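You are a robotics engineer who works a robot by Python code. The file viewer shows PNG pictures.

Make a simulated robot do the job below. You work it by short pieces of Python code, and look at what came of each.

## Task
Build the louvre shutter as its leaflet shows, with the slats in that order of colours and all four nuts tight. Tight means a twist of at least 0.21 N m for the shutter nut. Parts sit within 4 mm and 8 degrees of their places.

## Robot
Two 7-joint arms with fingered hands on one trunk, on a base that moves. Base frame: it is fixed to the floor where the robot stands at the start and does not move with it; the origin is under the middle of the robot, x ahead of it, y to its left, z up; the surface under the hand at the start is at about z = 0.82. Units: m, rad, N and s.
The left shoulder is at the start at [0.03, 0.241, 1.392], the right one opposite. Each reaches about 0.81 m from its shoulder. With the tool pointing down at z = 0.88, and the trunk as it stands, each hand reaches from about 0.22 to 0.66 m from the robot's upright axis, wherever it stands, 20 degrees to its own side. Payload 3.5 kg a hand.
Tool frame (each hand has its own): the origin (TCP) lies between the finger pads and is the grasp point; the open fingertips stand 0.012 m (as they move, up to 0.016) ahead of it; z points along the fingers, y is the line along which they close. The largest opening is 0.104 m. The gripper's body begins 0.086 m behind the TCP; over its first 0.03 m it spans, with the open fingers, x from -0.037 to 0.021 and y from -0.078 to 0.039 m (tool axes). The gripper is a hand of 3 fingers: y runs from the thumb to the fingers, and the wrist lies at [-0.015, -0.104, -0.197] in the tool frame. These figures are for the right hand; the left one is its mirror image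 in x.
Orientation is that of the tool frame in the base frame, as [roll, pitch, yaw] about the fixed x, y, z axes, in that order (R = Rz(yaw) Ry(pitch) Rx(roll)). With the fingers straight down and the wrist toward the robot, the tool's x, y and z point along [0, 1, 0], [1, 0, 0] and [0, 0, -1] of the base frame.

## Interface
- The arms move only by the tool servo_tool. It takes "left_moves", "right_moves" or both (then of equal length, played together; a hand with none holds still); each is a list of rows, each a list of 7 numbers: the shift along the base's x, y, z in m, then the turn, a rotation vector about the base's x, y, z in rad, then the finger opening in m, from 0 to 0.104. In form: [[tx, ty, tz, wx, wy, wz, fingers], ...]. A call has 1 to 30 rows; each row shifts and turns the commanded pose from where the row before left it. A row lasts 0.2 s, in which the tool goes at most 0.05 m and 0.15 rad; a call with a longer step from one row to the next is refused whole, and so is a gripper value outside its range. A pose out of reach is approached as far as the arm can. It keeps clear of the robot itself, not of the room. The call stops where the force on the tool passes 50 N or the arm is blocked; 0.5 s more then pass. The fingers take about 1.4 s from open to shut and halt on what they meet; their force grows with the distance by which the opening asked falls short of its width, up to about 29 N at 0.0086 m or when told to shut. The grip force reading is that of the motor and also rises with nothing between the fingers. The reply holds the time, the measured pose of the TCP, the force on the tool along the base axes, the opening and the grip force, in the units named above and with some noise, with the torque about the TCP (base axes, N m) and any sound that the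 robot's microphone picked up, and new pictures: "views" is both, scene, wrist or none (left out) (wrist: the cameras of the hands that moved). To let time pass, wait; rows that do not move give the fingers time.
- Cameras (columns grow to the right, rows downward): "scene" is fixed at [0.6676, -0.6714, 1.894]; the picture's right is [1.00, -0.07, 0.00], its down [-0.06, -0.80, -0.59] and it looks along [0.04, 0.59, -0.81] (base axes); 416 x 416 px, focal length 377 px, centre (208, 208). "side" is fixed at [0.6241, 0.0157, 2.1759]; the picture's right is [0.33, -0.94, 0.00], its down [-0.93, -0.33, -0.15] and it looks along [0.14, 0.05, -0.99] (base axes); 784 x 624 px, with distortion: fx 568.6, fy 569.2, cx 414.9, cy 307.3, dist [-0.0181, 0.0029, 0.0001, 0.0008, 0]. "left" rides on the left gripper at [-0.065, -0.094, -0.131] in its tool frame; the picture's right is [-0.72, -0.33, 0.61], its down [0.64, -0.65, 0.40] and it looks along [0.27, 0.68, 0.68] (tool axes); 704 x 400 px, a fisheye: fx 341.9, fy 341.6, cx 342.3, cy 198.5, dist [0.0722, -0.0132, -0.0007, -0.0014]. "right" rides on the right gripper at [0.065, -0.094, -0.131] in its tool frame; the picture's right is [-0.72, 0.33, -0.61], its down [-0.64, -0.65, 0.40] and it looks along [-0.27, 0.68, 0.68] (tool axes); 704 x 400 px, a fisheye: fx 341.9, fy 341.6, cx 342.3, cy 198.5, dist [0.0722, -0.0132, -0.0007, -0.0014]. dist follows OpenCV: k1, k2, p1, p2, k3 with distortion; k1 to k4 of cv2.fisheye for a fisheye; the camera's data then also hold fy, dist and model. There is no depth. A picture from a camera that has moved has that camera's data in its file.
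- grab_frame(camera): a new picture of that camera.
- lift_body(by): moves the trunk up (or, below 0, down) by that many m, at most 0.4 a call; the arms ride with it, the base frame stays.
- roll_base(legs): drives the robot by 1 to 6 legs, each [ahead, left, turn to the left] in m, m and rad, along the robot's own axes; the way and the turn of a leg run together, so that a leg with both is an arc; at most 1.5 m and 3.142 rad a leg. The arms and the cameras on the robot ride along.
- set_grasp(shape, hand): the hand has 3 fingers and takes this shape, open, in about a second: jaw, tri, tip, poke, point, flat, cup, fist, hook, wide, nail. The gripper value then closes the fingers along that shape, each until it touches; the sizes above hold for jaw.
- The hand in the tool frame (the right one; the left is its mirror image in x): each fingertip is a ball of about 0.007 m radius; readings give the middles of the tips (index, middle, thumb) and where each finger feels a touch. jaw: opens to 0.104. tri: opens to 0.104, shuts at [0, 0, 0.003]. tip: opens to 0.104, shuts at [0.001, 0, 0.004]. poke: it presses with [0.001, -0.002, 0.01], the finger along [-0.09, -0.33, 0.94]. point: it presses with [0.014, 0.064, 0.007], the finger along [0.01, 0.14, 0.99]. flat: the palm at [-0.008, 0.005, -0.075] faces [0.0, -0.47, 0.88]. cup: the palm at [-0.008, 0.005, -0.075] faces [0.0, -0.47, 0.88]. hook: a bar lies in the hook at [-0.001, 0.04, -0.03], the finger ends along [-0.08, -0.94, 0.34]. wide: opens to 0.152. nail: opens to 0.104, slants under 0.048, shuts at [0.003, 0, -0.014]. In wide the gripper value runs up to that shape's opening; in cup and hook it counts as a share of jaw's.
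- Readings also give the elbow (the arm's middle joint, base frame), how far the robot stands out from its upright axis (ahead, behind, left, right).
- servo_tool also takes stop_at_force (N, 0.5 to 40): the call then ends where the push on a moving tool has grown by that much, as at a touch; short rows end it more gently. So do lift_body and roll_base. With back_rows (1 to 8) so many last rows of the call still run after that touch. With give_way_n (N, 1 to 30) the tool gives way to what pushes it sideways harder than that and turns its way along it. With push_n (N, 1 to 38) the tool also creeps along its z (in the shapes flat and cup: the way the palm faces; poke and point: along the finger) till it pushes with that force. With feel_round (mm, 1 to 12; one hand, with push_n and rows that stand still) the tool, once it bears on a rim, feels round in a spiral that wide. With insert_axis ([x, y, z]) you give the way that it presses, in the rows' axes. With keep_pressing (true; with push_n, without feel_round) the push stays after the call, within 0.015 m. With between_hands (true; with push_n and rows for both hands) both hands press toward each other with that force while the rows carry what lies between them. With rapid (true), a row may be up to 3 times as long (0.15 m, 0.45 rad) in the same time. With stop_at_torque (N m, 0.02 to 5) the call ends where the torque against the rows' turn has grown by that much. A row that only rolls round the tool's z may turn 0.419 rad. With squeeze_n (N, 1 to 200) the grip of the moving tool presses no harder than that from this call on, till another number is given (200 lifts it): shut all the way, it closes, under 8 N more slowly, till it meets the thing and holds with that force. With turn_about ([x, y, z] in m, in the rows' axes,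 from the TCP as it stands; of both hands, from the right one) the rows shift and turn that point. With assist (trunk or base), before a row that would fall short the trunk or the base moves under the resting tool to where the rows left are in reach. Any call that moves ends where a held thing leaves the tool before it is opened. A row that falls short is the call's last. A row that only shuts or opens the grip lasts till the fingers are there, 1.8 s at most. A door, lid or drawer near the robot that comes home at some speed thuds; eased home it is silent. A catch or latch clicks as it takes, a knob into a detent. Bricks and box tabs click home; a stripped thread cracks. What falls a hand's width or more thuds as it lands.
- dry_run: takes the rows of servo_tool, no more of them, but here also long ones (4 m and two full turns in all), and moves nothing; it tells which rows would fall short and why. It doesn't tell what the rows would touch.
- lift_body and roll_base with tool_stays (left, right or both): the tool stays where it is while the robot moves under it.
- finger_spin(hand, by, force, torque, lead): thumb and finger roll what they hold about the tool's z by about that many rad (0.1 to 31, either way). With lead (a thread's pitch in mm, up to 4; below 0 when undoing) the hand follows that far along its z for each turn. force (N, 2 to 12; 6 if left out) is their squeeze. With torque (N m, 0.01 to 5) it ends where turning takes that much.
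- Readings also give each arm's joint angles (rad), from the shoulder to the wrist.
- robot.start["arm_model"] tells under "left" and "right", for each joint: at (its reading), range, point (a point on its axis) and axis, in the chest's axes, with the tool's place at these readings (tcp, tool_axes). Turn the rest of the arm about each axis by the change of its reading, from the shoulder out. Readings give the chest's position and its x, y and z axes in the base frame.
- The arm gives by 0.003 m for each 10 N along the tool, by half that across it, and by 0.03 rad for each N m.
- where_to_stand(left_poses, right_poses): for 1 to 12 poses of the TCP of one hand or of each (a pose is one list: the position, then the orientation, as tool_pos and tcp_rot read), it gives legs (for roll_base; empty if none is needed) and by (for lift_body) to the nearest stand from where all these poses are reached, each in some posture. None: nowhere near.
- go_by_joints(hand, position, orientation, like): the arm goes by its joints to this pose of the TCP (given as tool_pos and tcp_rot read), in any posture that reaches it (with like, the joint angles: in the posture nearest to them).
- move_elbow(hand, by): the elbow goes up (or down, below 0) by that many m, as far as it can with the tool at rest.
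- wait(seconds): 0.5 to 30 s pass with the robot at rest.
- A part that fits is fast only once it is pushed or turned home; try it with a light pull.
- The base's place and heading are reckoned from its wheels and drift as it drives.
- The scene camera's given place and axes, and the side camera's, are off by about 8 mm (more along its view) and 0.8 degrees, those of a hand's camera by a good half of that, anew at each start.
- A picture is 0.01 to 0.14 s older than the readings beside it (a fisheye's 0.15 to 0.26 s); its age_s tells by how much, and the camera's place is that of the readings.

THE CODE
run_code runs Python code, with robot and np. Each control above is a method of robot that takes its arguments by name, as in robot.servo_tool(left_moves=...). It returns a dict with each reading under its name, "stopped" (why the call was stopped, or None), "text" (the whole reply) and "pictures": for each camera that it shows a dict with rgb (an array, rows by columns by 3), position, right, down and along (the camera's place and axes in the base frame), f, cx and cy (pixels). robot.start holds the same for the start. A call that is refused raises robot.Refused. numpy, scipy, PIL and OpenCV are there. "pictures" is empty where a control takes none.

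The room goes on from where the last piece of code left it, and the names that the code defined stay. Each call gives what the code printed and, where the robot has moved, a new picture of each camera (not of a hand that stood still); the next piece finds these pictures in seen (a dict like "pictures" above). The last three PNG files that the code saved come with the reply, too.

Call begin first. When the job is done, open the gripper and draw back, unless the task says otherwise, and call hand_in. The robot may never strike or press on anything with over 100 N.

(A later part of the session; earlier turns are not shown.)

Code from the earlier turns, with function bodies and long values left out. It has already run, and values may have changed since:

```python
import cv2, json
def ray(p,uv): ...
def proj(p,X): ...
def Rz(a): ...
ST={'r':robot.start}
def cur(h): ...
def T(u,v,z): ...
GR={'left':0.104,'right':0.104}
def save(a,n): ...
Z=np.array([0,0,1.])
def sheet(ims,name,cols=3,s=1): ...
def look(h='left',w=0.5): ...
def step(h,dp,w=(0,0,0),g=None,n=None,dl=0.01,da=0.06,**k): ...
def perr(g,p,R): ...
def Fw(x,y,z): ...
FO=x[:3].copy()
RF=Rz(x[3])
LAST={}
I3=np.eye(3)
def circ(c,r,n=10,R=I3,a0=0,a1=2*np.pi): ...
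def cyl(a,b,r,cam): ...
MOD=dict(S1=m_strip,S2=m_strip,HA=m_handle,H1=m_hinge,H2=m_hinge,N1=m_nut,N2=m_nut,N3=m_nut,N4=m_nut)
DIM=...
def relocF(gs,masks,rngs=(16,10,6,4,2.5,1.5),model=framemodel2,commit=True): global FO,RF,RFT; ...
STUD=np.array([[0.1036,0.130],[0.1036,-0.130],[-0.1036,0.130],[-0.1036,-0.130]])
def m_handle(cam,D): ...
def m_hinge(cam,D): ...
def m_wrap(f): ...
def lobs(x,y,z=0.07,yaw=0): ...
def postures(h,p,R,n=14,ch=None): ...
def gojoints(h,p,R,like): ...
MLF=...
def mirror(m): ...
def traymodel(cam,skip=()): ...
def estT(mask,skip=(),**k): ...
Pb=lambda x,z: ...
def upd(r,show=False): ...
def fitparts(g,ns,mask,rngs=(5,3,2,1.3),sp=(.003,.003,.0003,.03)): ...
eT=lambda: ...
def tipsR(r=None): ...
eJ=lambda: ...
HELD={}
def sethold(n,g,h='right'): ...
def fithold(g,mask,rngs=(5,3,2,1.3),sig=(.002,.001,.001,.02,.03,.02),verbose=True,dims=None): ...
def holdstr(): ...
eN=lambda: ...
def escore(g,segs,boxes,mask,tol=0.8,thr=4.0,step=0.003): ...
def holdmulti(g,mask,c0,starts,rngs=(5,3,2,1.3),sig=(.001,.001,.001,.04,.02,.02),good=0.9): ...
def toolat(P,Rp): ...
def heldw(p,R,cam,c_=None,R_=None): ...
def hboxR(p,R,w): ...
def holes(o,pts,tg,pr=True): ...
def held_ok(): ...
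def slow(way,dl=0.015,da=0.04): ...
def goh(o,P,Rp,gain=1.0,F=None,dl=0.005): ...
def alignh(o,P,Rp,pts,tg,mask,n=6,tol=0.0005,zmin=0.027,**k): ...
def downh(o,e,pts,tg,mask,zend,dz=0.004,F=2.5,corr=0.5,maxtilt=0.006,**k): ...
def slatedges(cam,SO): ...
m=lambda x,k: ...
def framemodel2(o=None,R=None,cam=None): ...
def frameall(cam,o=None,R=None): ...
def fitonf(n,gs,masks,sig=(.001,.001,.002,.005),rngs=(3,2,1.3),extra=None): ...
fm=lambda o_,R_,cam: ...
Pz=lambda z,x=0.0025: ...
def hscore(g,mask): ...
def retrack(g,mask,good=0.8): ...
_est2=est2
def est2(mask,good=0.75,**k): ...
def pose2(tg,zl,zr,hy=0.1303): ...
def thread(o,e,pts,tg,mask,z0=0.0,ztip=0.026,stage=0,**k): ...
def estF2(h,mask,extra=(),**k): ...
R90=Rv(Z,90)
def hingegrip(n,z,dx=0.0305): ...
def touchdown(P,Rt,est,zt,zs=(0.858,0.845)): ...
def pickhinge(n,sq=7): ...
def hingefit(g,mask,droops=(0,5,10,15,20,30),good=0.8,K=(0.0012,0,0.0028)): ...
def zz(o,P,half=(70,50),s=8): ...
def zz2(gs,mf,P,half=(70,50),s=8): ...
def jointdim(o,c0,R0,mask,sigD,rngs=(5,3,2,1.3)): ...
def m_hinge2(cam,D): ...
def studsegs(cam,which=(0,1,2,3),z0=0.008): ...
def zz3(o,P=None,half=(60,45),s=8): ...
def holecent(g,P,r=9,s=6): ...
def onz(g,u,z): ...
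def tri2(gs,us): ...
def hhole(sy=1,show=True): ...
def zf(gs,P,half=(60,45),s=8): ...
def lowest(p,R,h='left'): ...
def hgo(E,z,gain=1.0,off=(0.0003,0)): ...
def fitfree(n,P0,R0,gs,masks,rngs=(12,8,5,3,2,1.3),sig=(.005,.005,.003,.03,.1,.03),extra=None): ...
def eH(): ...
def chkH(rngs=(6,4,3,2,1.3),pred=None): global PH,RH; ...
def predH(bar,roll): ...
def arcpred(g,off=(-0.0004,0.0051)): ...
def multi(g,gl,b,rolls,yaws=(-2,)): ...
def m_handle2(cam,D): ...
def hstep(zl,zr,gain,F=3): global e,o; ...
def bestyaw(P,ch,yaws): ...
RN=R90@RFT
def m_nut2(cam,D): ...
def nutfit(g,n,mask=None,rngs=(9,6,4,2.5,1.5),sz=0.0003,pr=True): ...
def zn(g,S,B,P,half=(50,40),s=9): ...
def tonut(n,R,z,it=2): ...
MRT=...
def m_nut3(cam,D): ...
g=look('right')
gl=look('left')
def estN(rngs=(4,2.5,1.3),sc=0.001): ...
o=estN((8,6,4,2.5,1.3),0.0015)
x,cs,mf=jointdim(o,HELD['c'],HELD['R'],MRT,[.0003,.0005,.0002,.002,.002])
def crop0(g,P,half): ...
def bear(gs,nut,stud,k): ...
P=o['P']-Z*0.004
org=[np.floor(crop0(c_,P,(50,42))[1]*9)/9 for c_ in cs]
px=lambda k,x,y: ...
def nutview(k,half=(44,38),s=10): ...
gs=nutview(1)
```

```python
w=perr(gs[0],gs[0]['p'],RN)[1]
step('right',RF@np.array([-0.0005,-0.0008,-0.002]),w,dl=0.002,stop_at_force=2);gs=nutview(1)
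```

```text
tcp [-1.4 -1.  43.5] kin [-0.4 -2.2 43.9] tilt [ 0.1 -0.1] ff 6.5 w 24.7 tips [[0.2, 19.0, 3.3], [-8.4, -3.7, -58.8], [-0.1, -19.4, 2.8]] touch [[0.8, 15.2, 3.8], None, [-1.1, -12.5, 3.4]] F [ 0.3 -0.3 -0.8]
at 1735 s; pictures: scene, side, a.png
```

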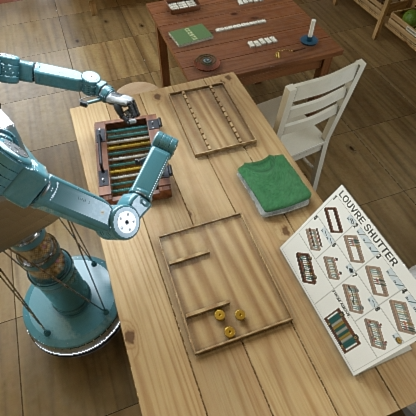

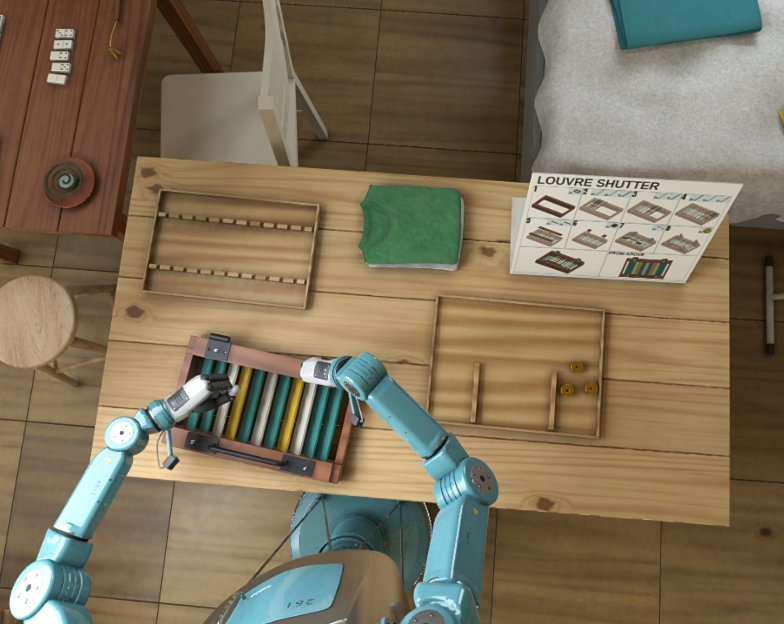

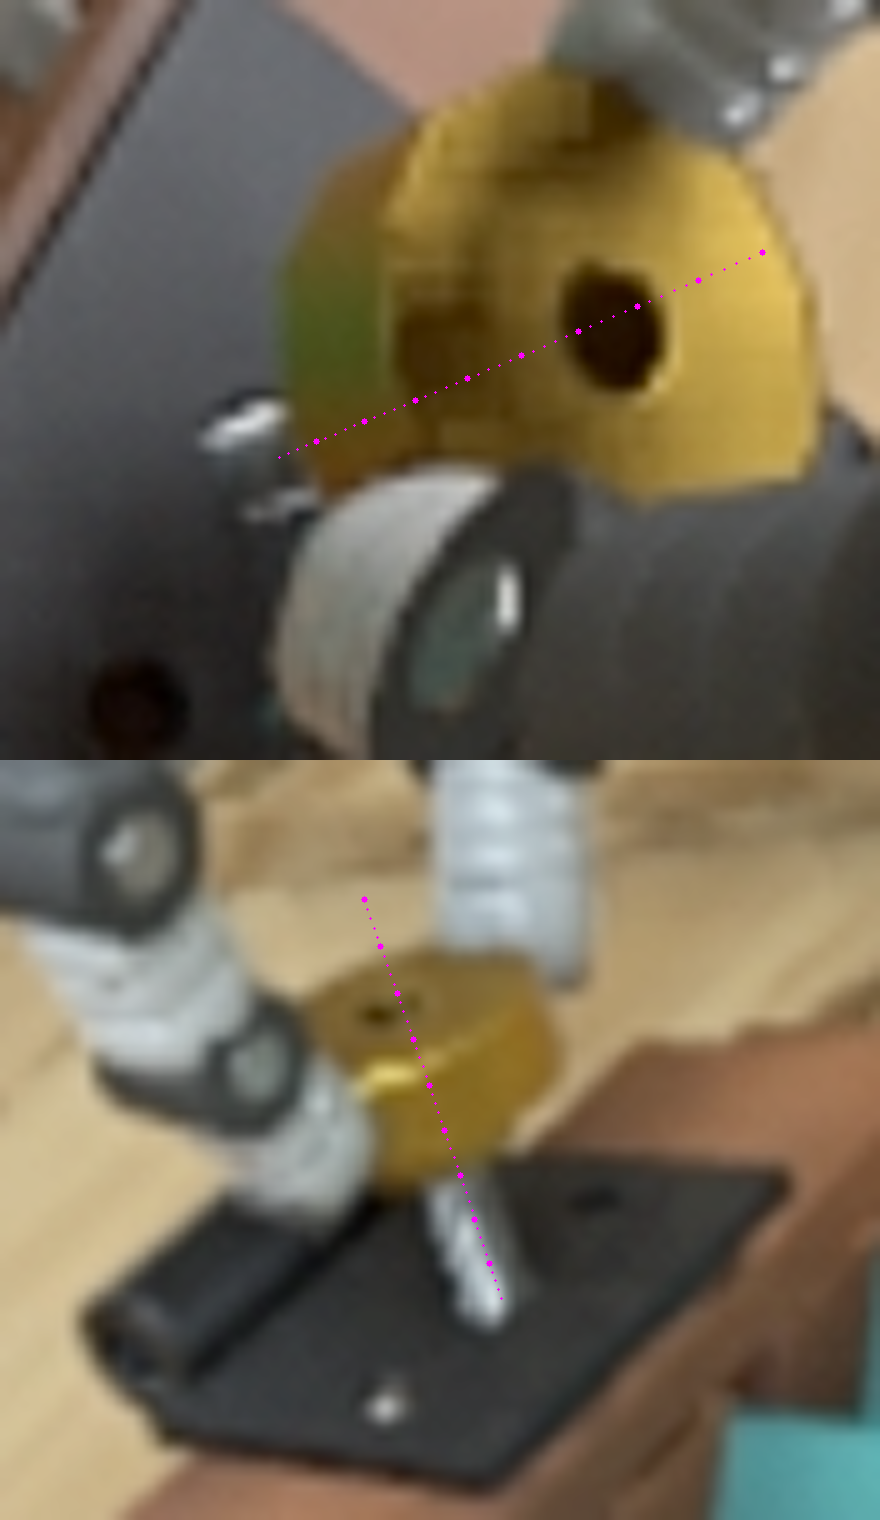

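```python
r=step('right',RF@np.array([-0.0005,-0.0002,-0.001]),dl=0.001,stop_at_force=2)
r=step('right',[0,0,-0.007],dl=0.001,stop_at_force=2);print(r['stopped']);gs=nutview(1);print(ST['r']['text'][-900:])
```

```text
None
tcp [-3.1 -1.4 36.6] kin [-3.6 -2.1 37. ] tilt [ 0.1 -0.1] ff 6.1 w 24.8 tips [[-0.5, 20.3, 3.7], [-8.4, -3.7, -58.8], [-0.1, -19.0, 3.0]] touch [[1.1, 15.5, 4.5], None, [-1.4, -12.2, 3.2]] F [ 0.5  0.7 -0.4]
angles: [0.92, 0.559, -1.285, 1.206, -0.579, 0.576, 1.778]
left_elbow: [0.0975, 0.5008, 1.1489]
right_tool_pos: [0.5873, 0.2188, 0.9048]
right_tcp_rot: [-3.138, -0.001, -3.033]
right_force: [0.2, 1.3, -1.6]
right_mean force: [0.25, 0.81, -0.45]
right_moment: [-0.04, 0.04, 0.01]
right_gripper_width: 0.0248
right_finger_force: 6.1
right_shape: tip
right_fingertips: [[-0.0005, 0.0203, 0.0037], [-0.0084, -0.0037, -0.0588], [-0.0001, -0.019, 0.003]]
right_touch: [[0.0011, 0.0155, 0.0045], -, [-0.0014, -0.0122, 0.0032]]
right_joint angles: [0.539, 0.442, -0.572, 1.525, 0.965, -1.18, -0.6]
right_elbow: [0.4802, -0.1302, 1.0846]
trunk travel left (down, up): [-0.414, 0.34]
robot x, y, heading: [0.1129, 0.0473, 0.629]
stands out: [0.555, 0.24, 0.45, 0.43]
chest position: [0.1304, 0.0599, 1.321]
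chest axes: [[0.8077, 0.5871, -0.0544], [-0.5879, 0.8089, 0.0], [0.044, 0.032, 0.9985]]
stops so far: 1
at 1738 s; pictures: scene, right, side, a.png
```

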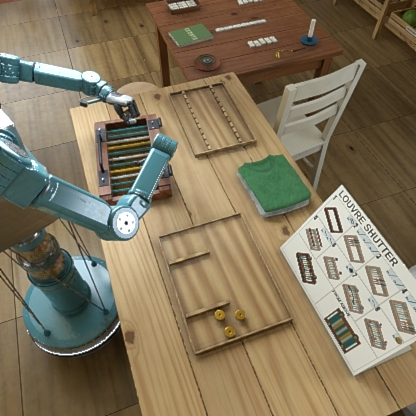

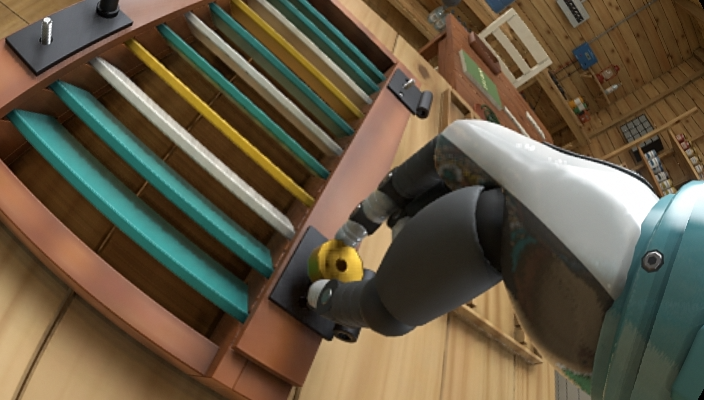

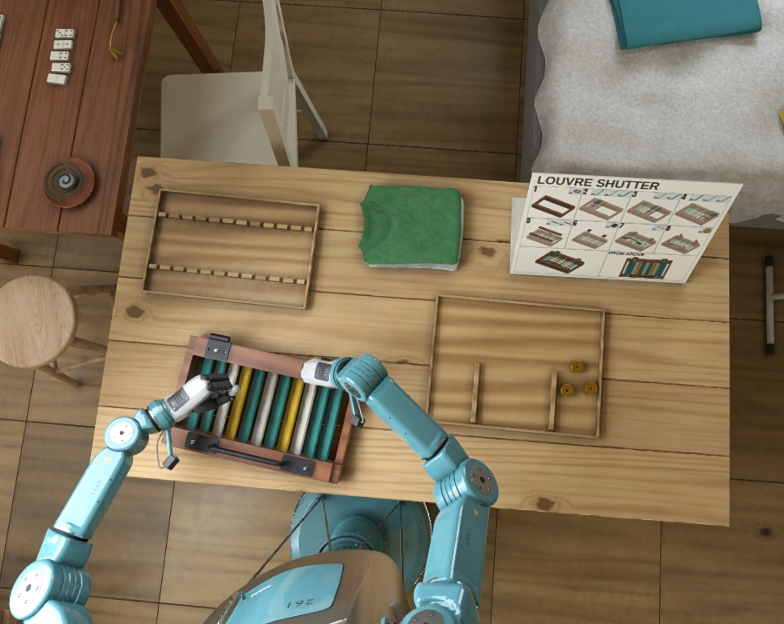

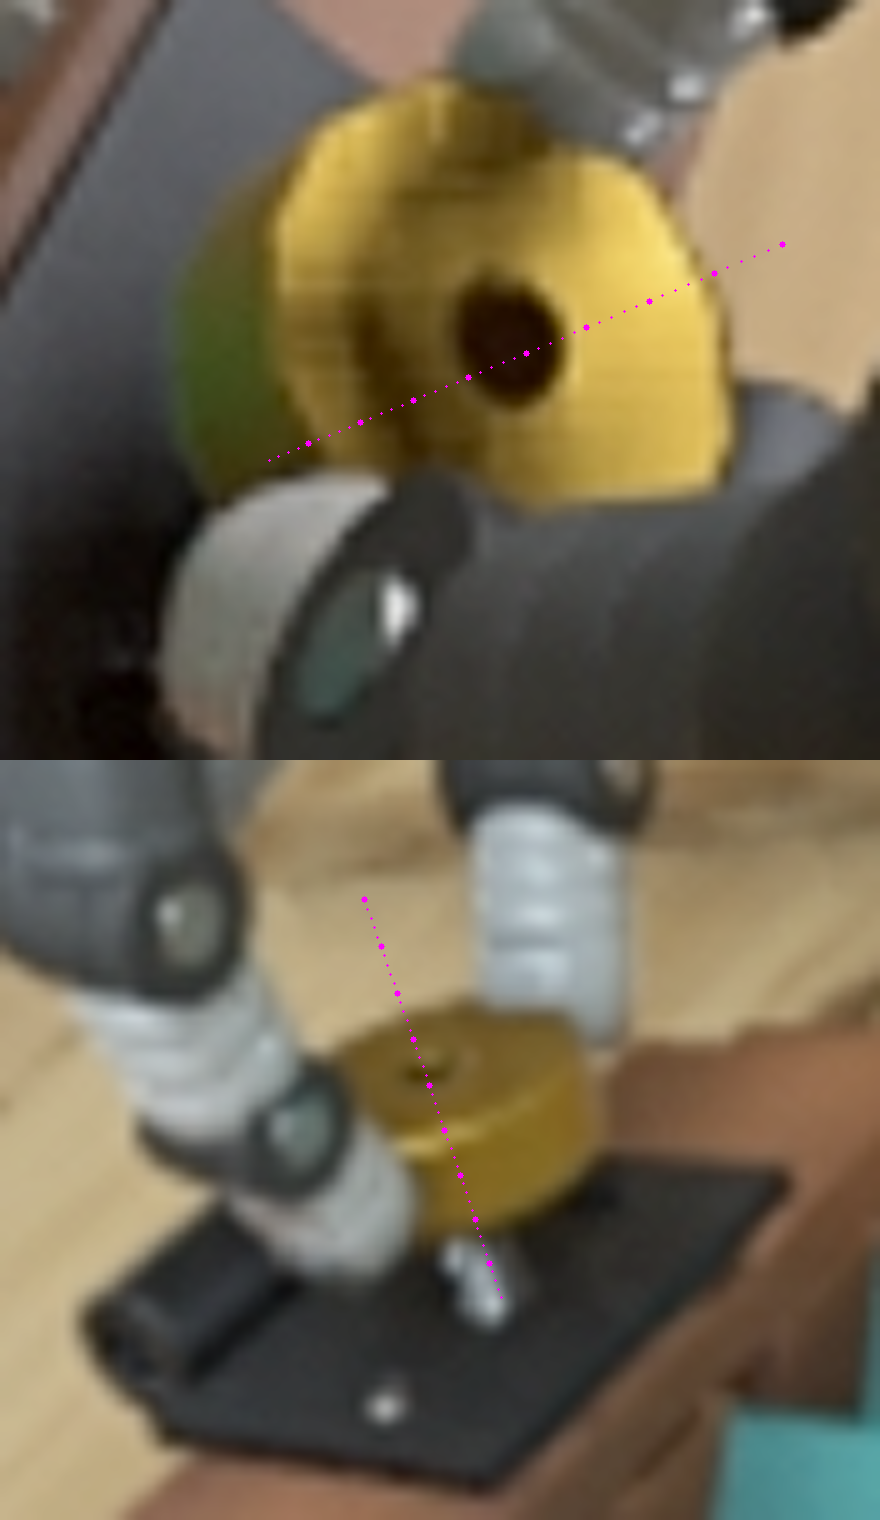

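```python
r=step('right',RF@np.array([0.0015,0.0006,0]),dl=0.001,stop_at_force=2);gs=nutview(1)
r=step('right',[0,0,-0.004],dl=0.001,stop_at_force=2);print(r['stopped']);gs=nutview(1)
```

```text
tcp [-1.5 -1.2 36.2] kin [-1.6 -0.5 36.8] tilt [ 0.1 -0.2] ff 5.8 w 24.8 tips [[-0.5, 20.3, 3.7], [-8.4, -3.7, -58.8], [-0.1, -19.0, 3.0]] touch [[0.7, 14.5, 3.9], None, [-0.9, -12.9, 2.6]] F [ 0.3  0.4 -0.6]
None
tcp [-1.7 -1.2 32.6] kin [-0.5 -2.3 33. ] tilt [ 0.1 -0.2] ff 5.9 w 24.8 tips [[-0.5, 20.3, 3.7], [-8.4, -3.7, -58.8], [-0.1, -19.0, 3.0]] touch [[2.1, 14.7, 4.3], None, [-1.3, -13.1, 2.8]] F [-0.3  0.3 -0.6]
at 1742 s; pictures: scene, right, side, a.png
```

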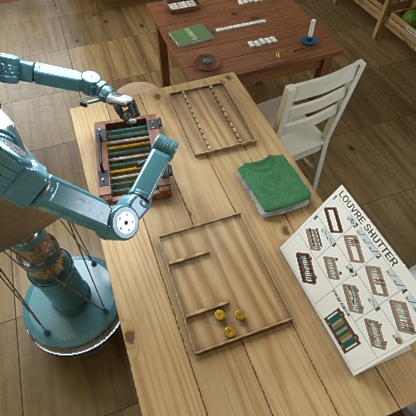

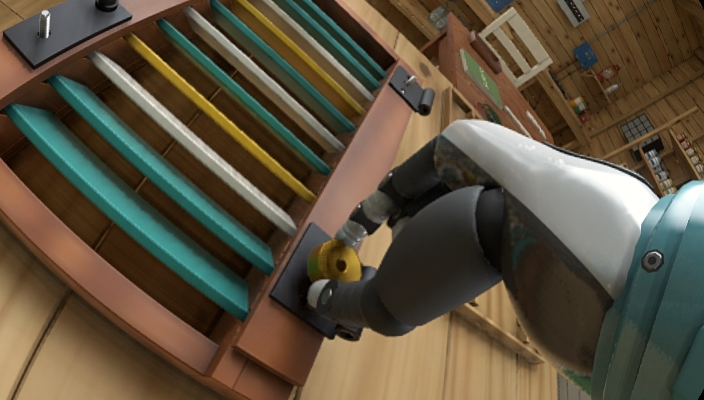

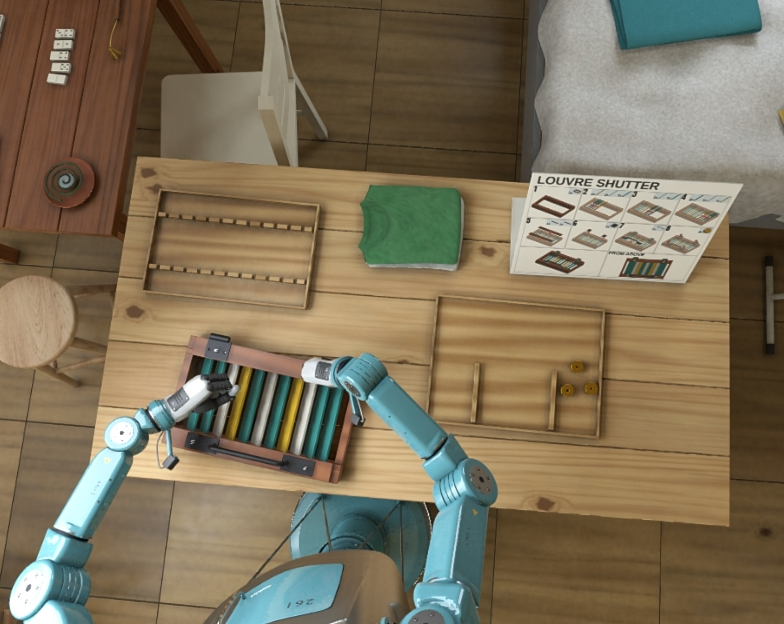

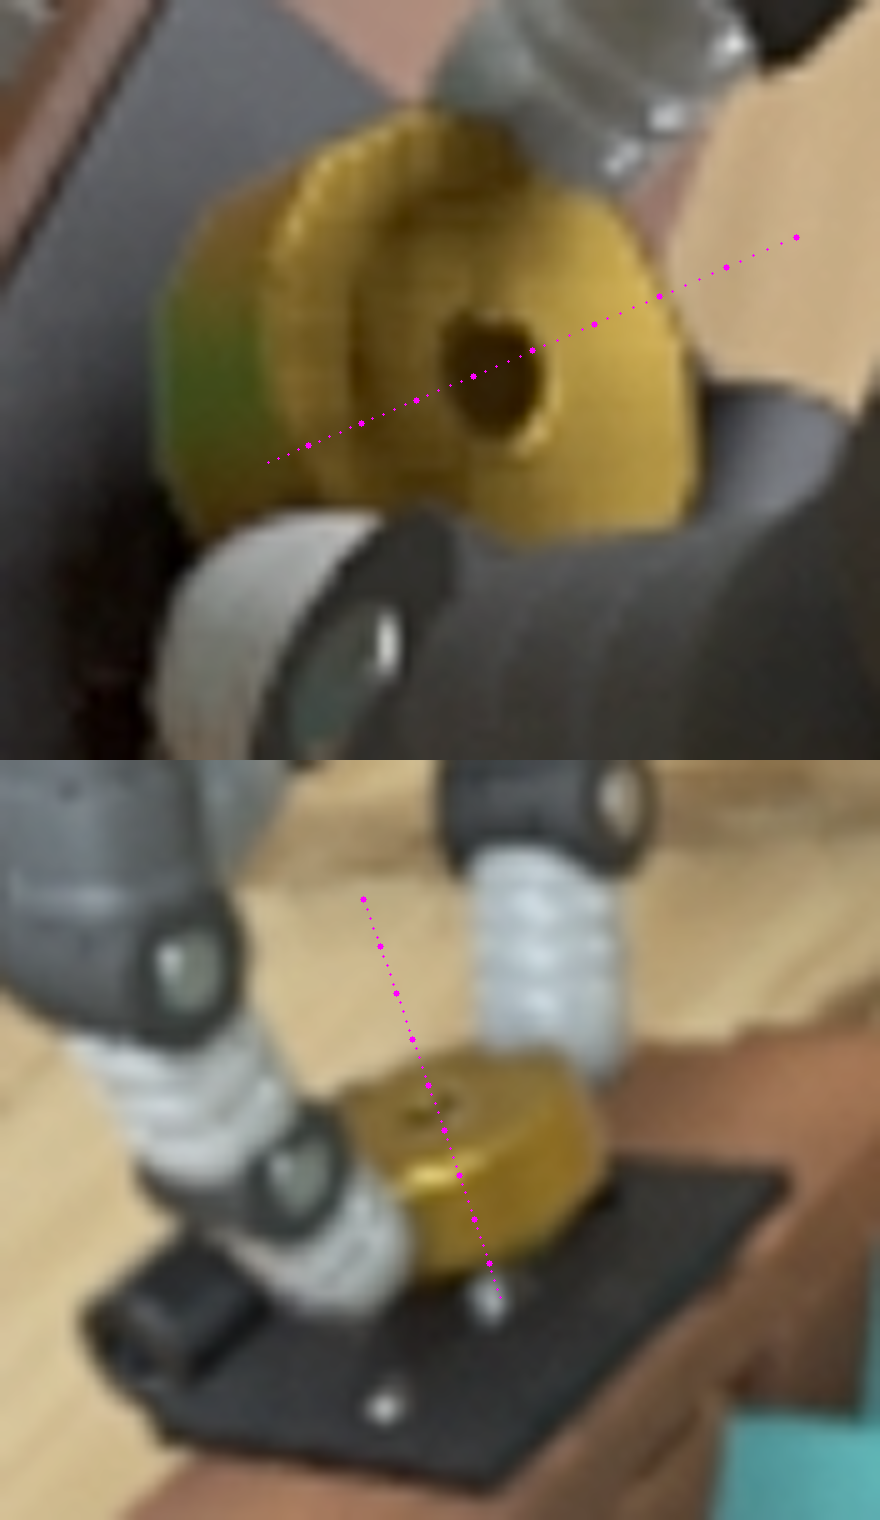

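```python
r=step('right',[0,0,-0.005],dl=0.001,stop_at_force=2);print(r['stopped']);gs=nutview(1)
```

```text
STOPPED: stopped in row 3 (right hand): the force on the tool changed by as much as was asked; the commanded pose now lies on the row's line, as far along as the tool got
stopped in row 3 (right hand): the force on the tool changed by as much as was asked; the commanded pose now lies on the row's line, as far along as the tool got
tcp [-2.  -0.7 30.8] kin [-3.3 -0.2 31.8] tilt [ 0.1 -0.2] ff 5.8 w 24.9 tips [[0.2, 19.5, 3.8], [-8.4, -3.7, -58.8], [-0.1, -20.1, 2.2]] touch [[1.0, 14.0, 4.1], None, [-1.2, -14.1, 3.1]] F [-1.3 -1.5 -2. ]
at 1744 s; pictures: scene, side, a.png
```

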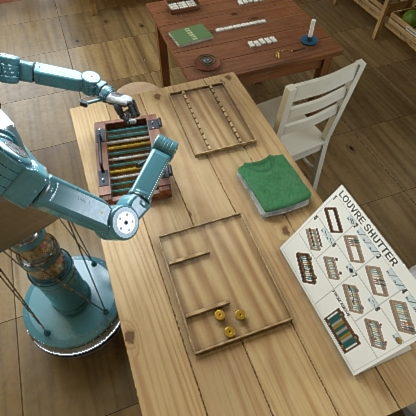

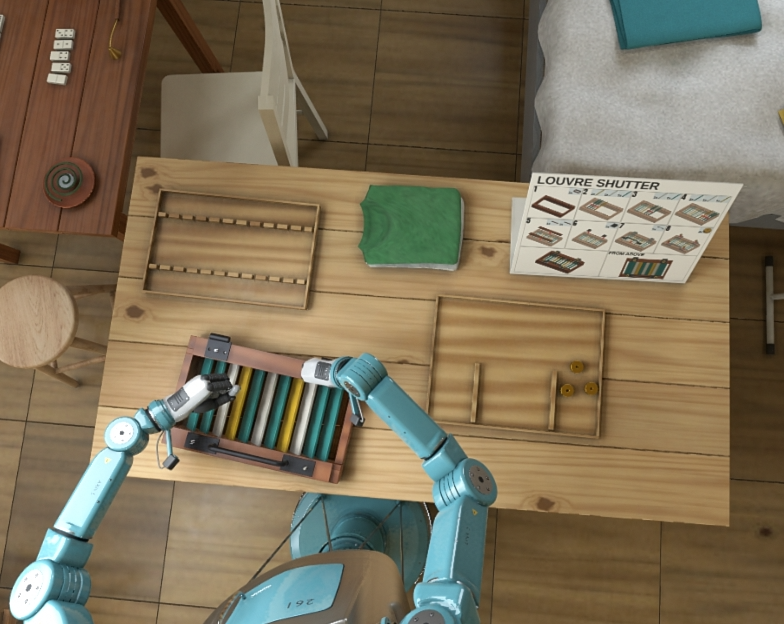

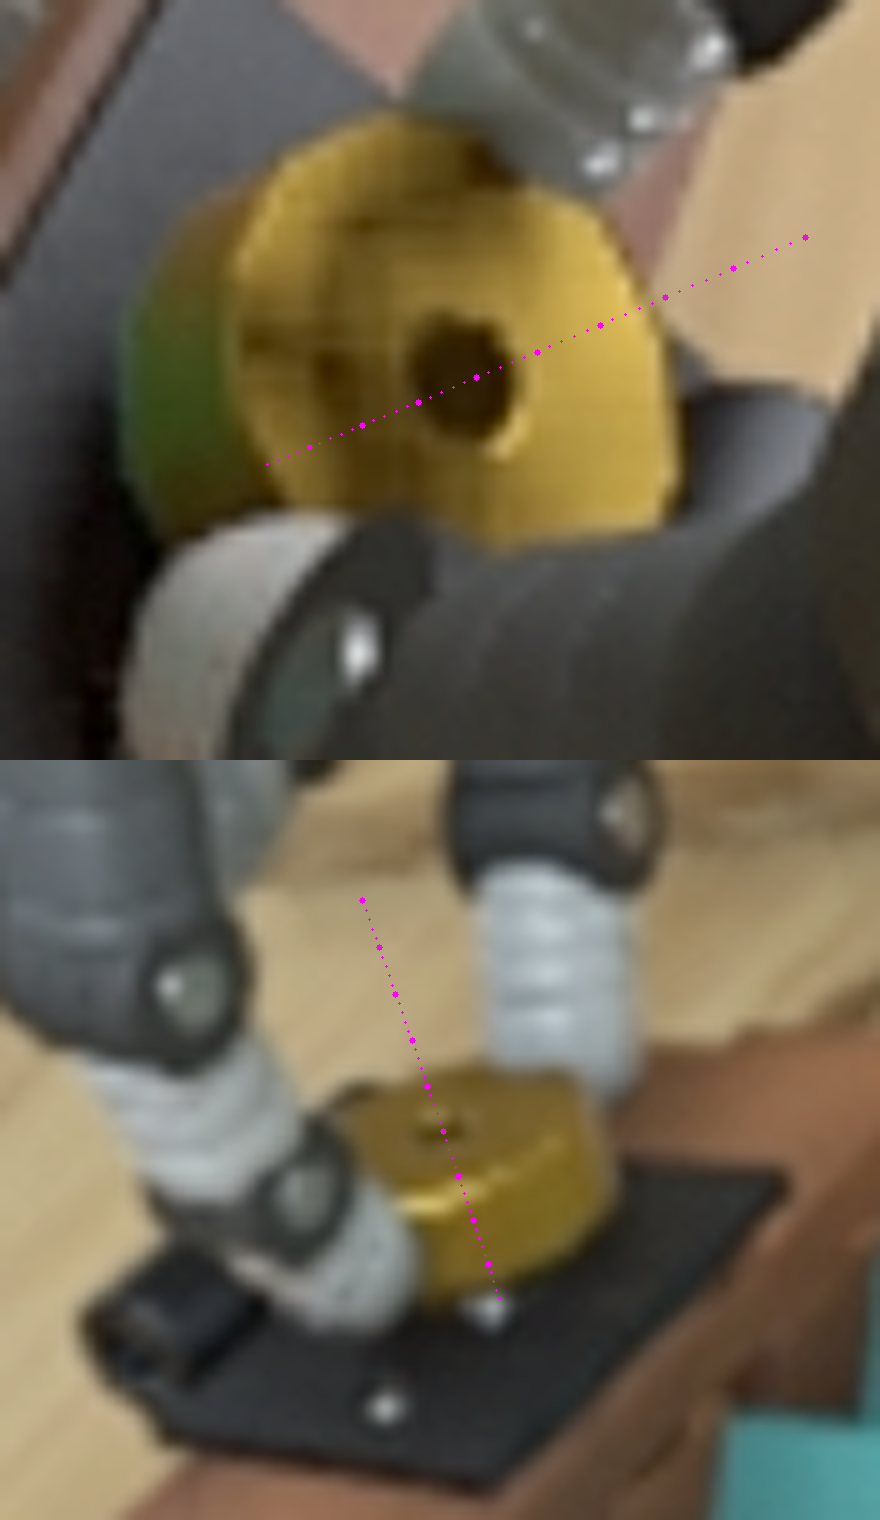

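```python
r=step('right',T(-0.0005,-0.0006,-0.0005)-T(0,0,0),dl=0.001);g=look('right');print(tipsR())
r=upd(robot.finger_spin(hand='right',by=6.28,lead=1.0,torque=0.12));print(r['text'][-700:]);gs=nutview(1)
```

```text
ff 5.9 w 24.9 tips [[0.2, 19.5, 3.8], [-8.4, -3.7, -58.8], [-0.1, -20.1, 2.2]] touch [[1.2, 14.3, 4.3], None, [-1.0, -14.2, 3.5]] F [-1.2 -1.6 -0.7]
981]
right_tcp_rot: [-3.138, -0.002, -3.033]
right_force: [0.9, -0.3, -0.2]
right_moment: [-0.01, 0.03, 0.03]
right_gripper_width: 0.0292
right_finger_force: 0.1
right_shape: tip
right_fingertips: [[0.0077, 0.0216, 0.0037], [-0.0093, -0.0033, -0.0517], [-0.0088, -0.0218, 0.0025]]
right_joint angles: [0.541, 0.433, -0.576, 1.499, 0.965, -1.164, -0.618]
right_elbow: [0.4783, -0.1237, 1.0816]
trunk travel left (down, up): [-0.415, 0.34]
robot x, y, heading: [0.1129, 0.0473, 0.629]
stands out: [0.555, 0.24, 0.45, 0.428]
chest position: [0.1303, 0.0598, 1.321]
chest axes: [[0.8077, 0.5871, -0.0543], [-0.588, 0.8089, 0.0], [0.0439, 0.0319, 0.9985]]
stops so far: 1
fingers rolled: 6.301
strokes: 10
tcp [-1.7 -0.5 29.9] kin [-1.  -0.4 30.2] tilt [ 0.1 -0.2] ff 0.0 w 33.2 tips [[1.3, 22.7, 3.5], [-9.2, -4.3, -46.9], [-0.2, -23.7, 3.4]] touch None F [-0.2 -0.3 -0. ]
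at 1767 s; pictures: scene, right, side, a.png
```

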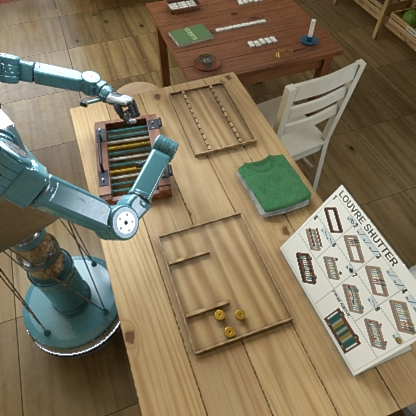

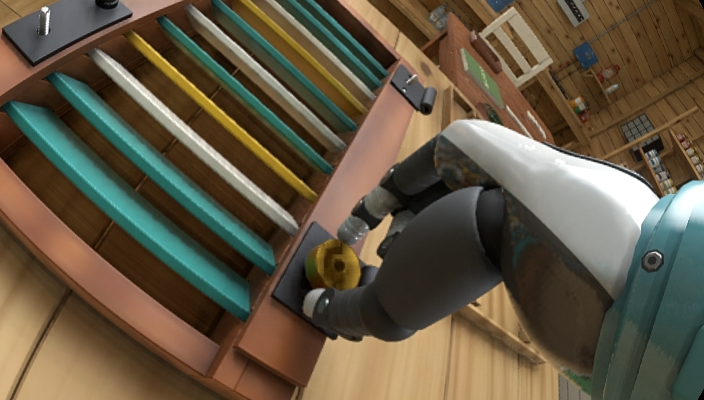

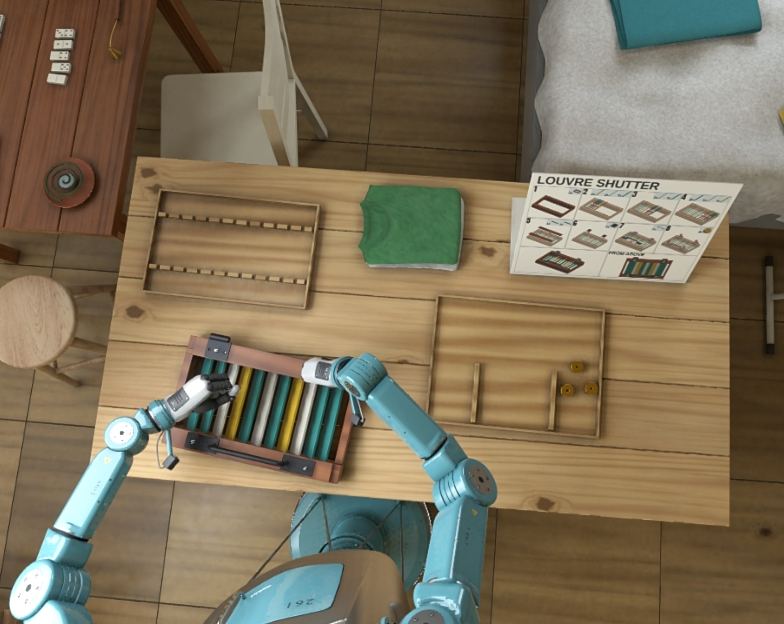

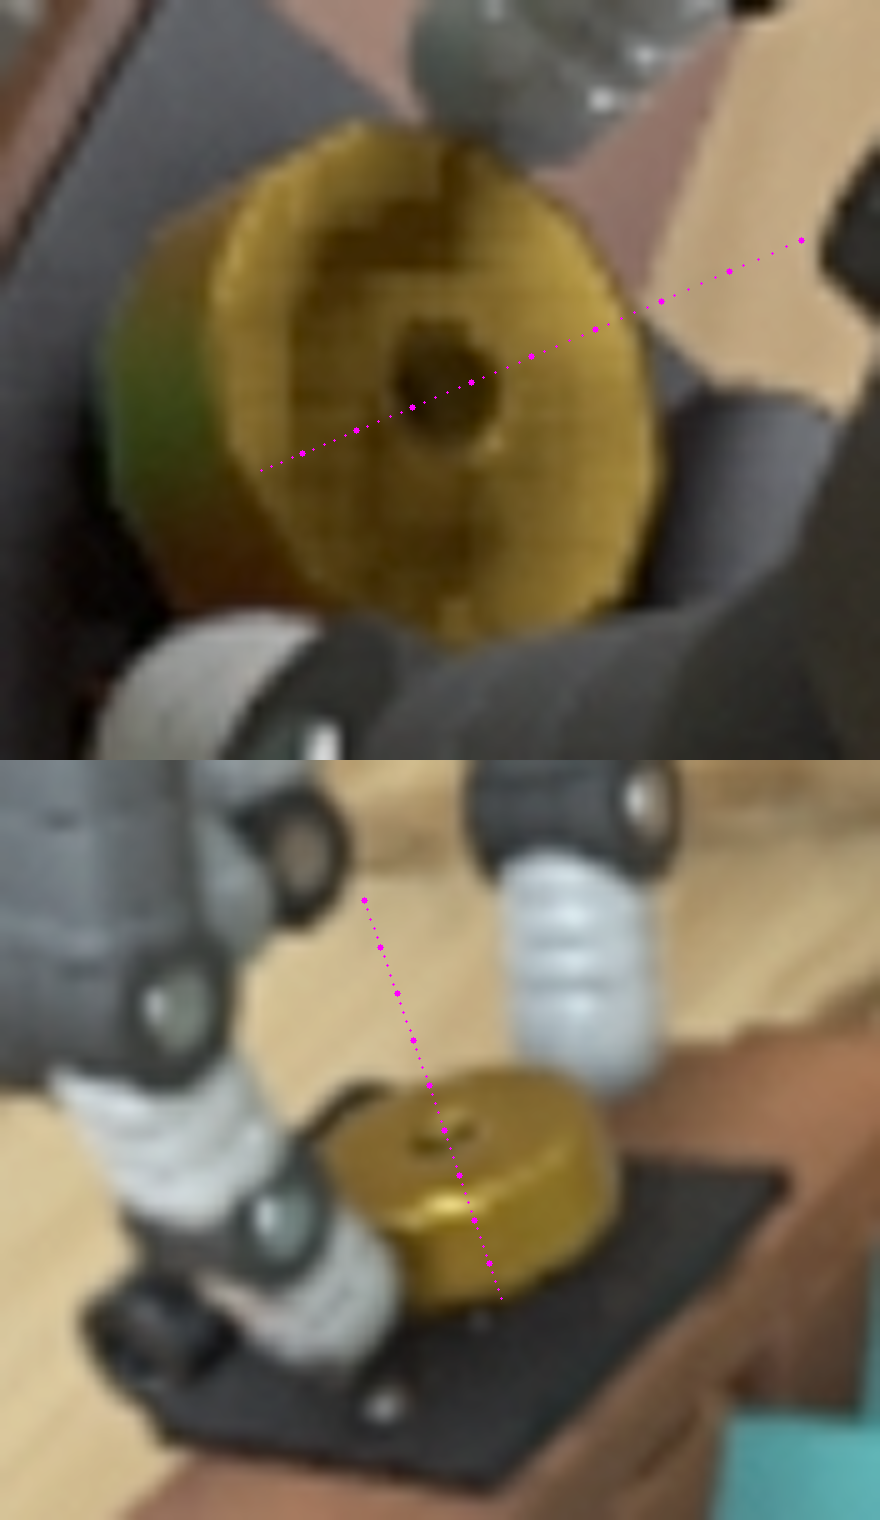

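```python
GR['right']=0.033
step('right',[0,0,-0.001],dl=0.001)
def spin(by,torque,force=6,lead=1.0):
    r=upd(robot.finger_spin(hand='right',by=by,lead=lead,torque=torque,force=force));t=r['text'];print(t[t.index('stops so far'):],'| stopped:',r['stopped'],'| M',r['right_moment']);GR['right']=max(0.033,r['right_gripper_width']);return r
r=spin(18.8,0.12);gs=nutview(1)
```

```text
stops so far: 1
fingers rolled: 18.762
strokes: 28 | stopped: None | M [-0.01, -0.01, 0.03]
tcp [-1.9 -1.2 26. ] kin [-1.1 -1.4 26.6] tilt [-0.  -0.1] ff 0.0 w 30.5 tips [[0.2, 24.1, 4.8], [-8.6, -4.4, -47.5], [0.3, -23.4, 3.0]] touch None F [ 0.2 -0.  -0.2]
at 1825 s; pictures: scene, right, side, a.png
```

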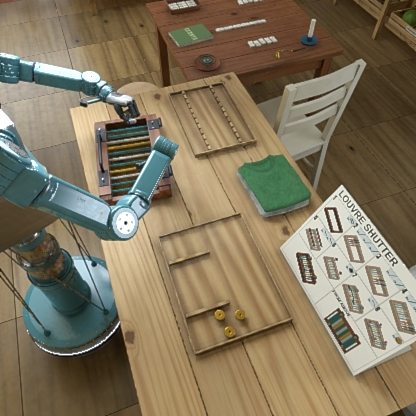

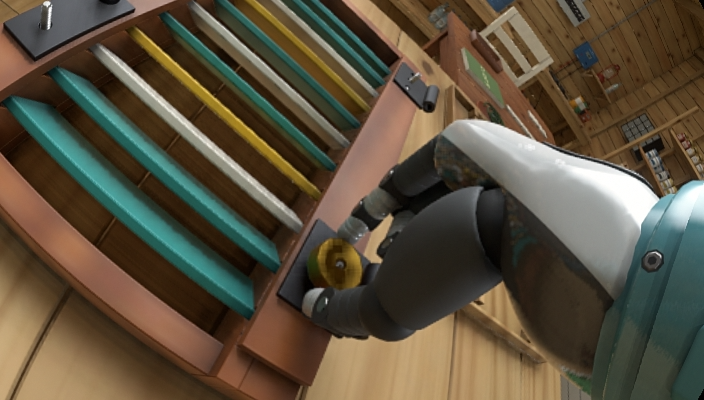

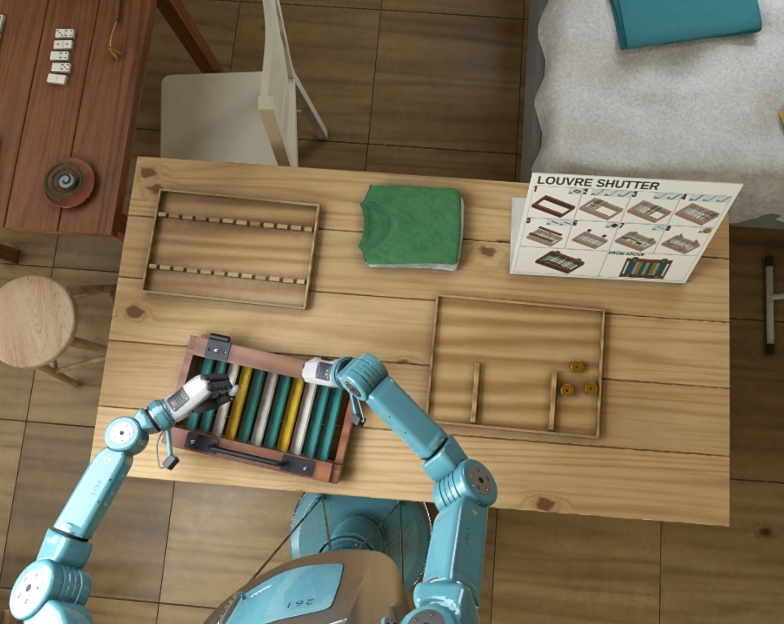

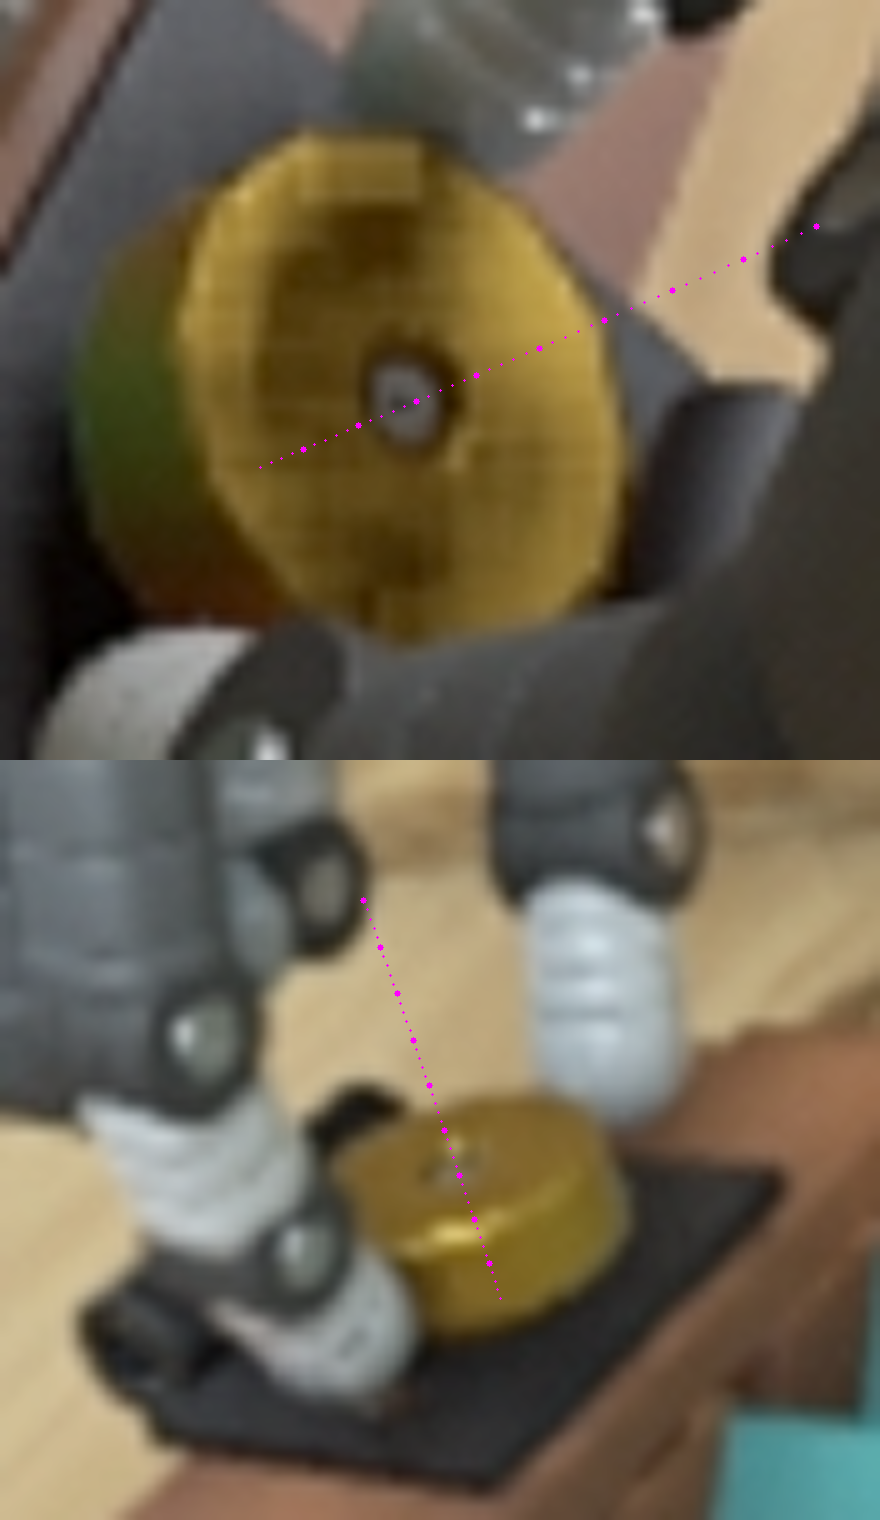

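```python
r=spin(9.0,0.12);gs=nutview(1)
```

```text
STOPPED: the grip shut on nothing
stops so far: 1
fingers rolled: 4.363
strokes: 5
stopped: the grip shut on nothing | stopped: the grip shut on nothing | M [0.02, 0.0, -0.01]
tcp [ 2.2 -3.5 37.8] kin [ 3.6 -6.9 38.3] tilt [ 0.7 -0.2] ff 6.2 w 0.2 tips [[2.6, 5.7, 3.8], [-9.7, -1.8, -59.4], [-1.4, -3.8, 2.9]] touch None F [ 0.3 -0.1 -0.3]
at 1889 s; pictures: scene, right, side, a.png
```

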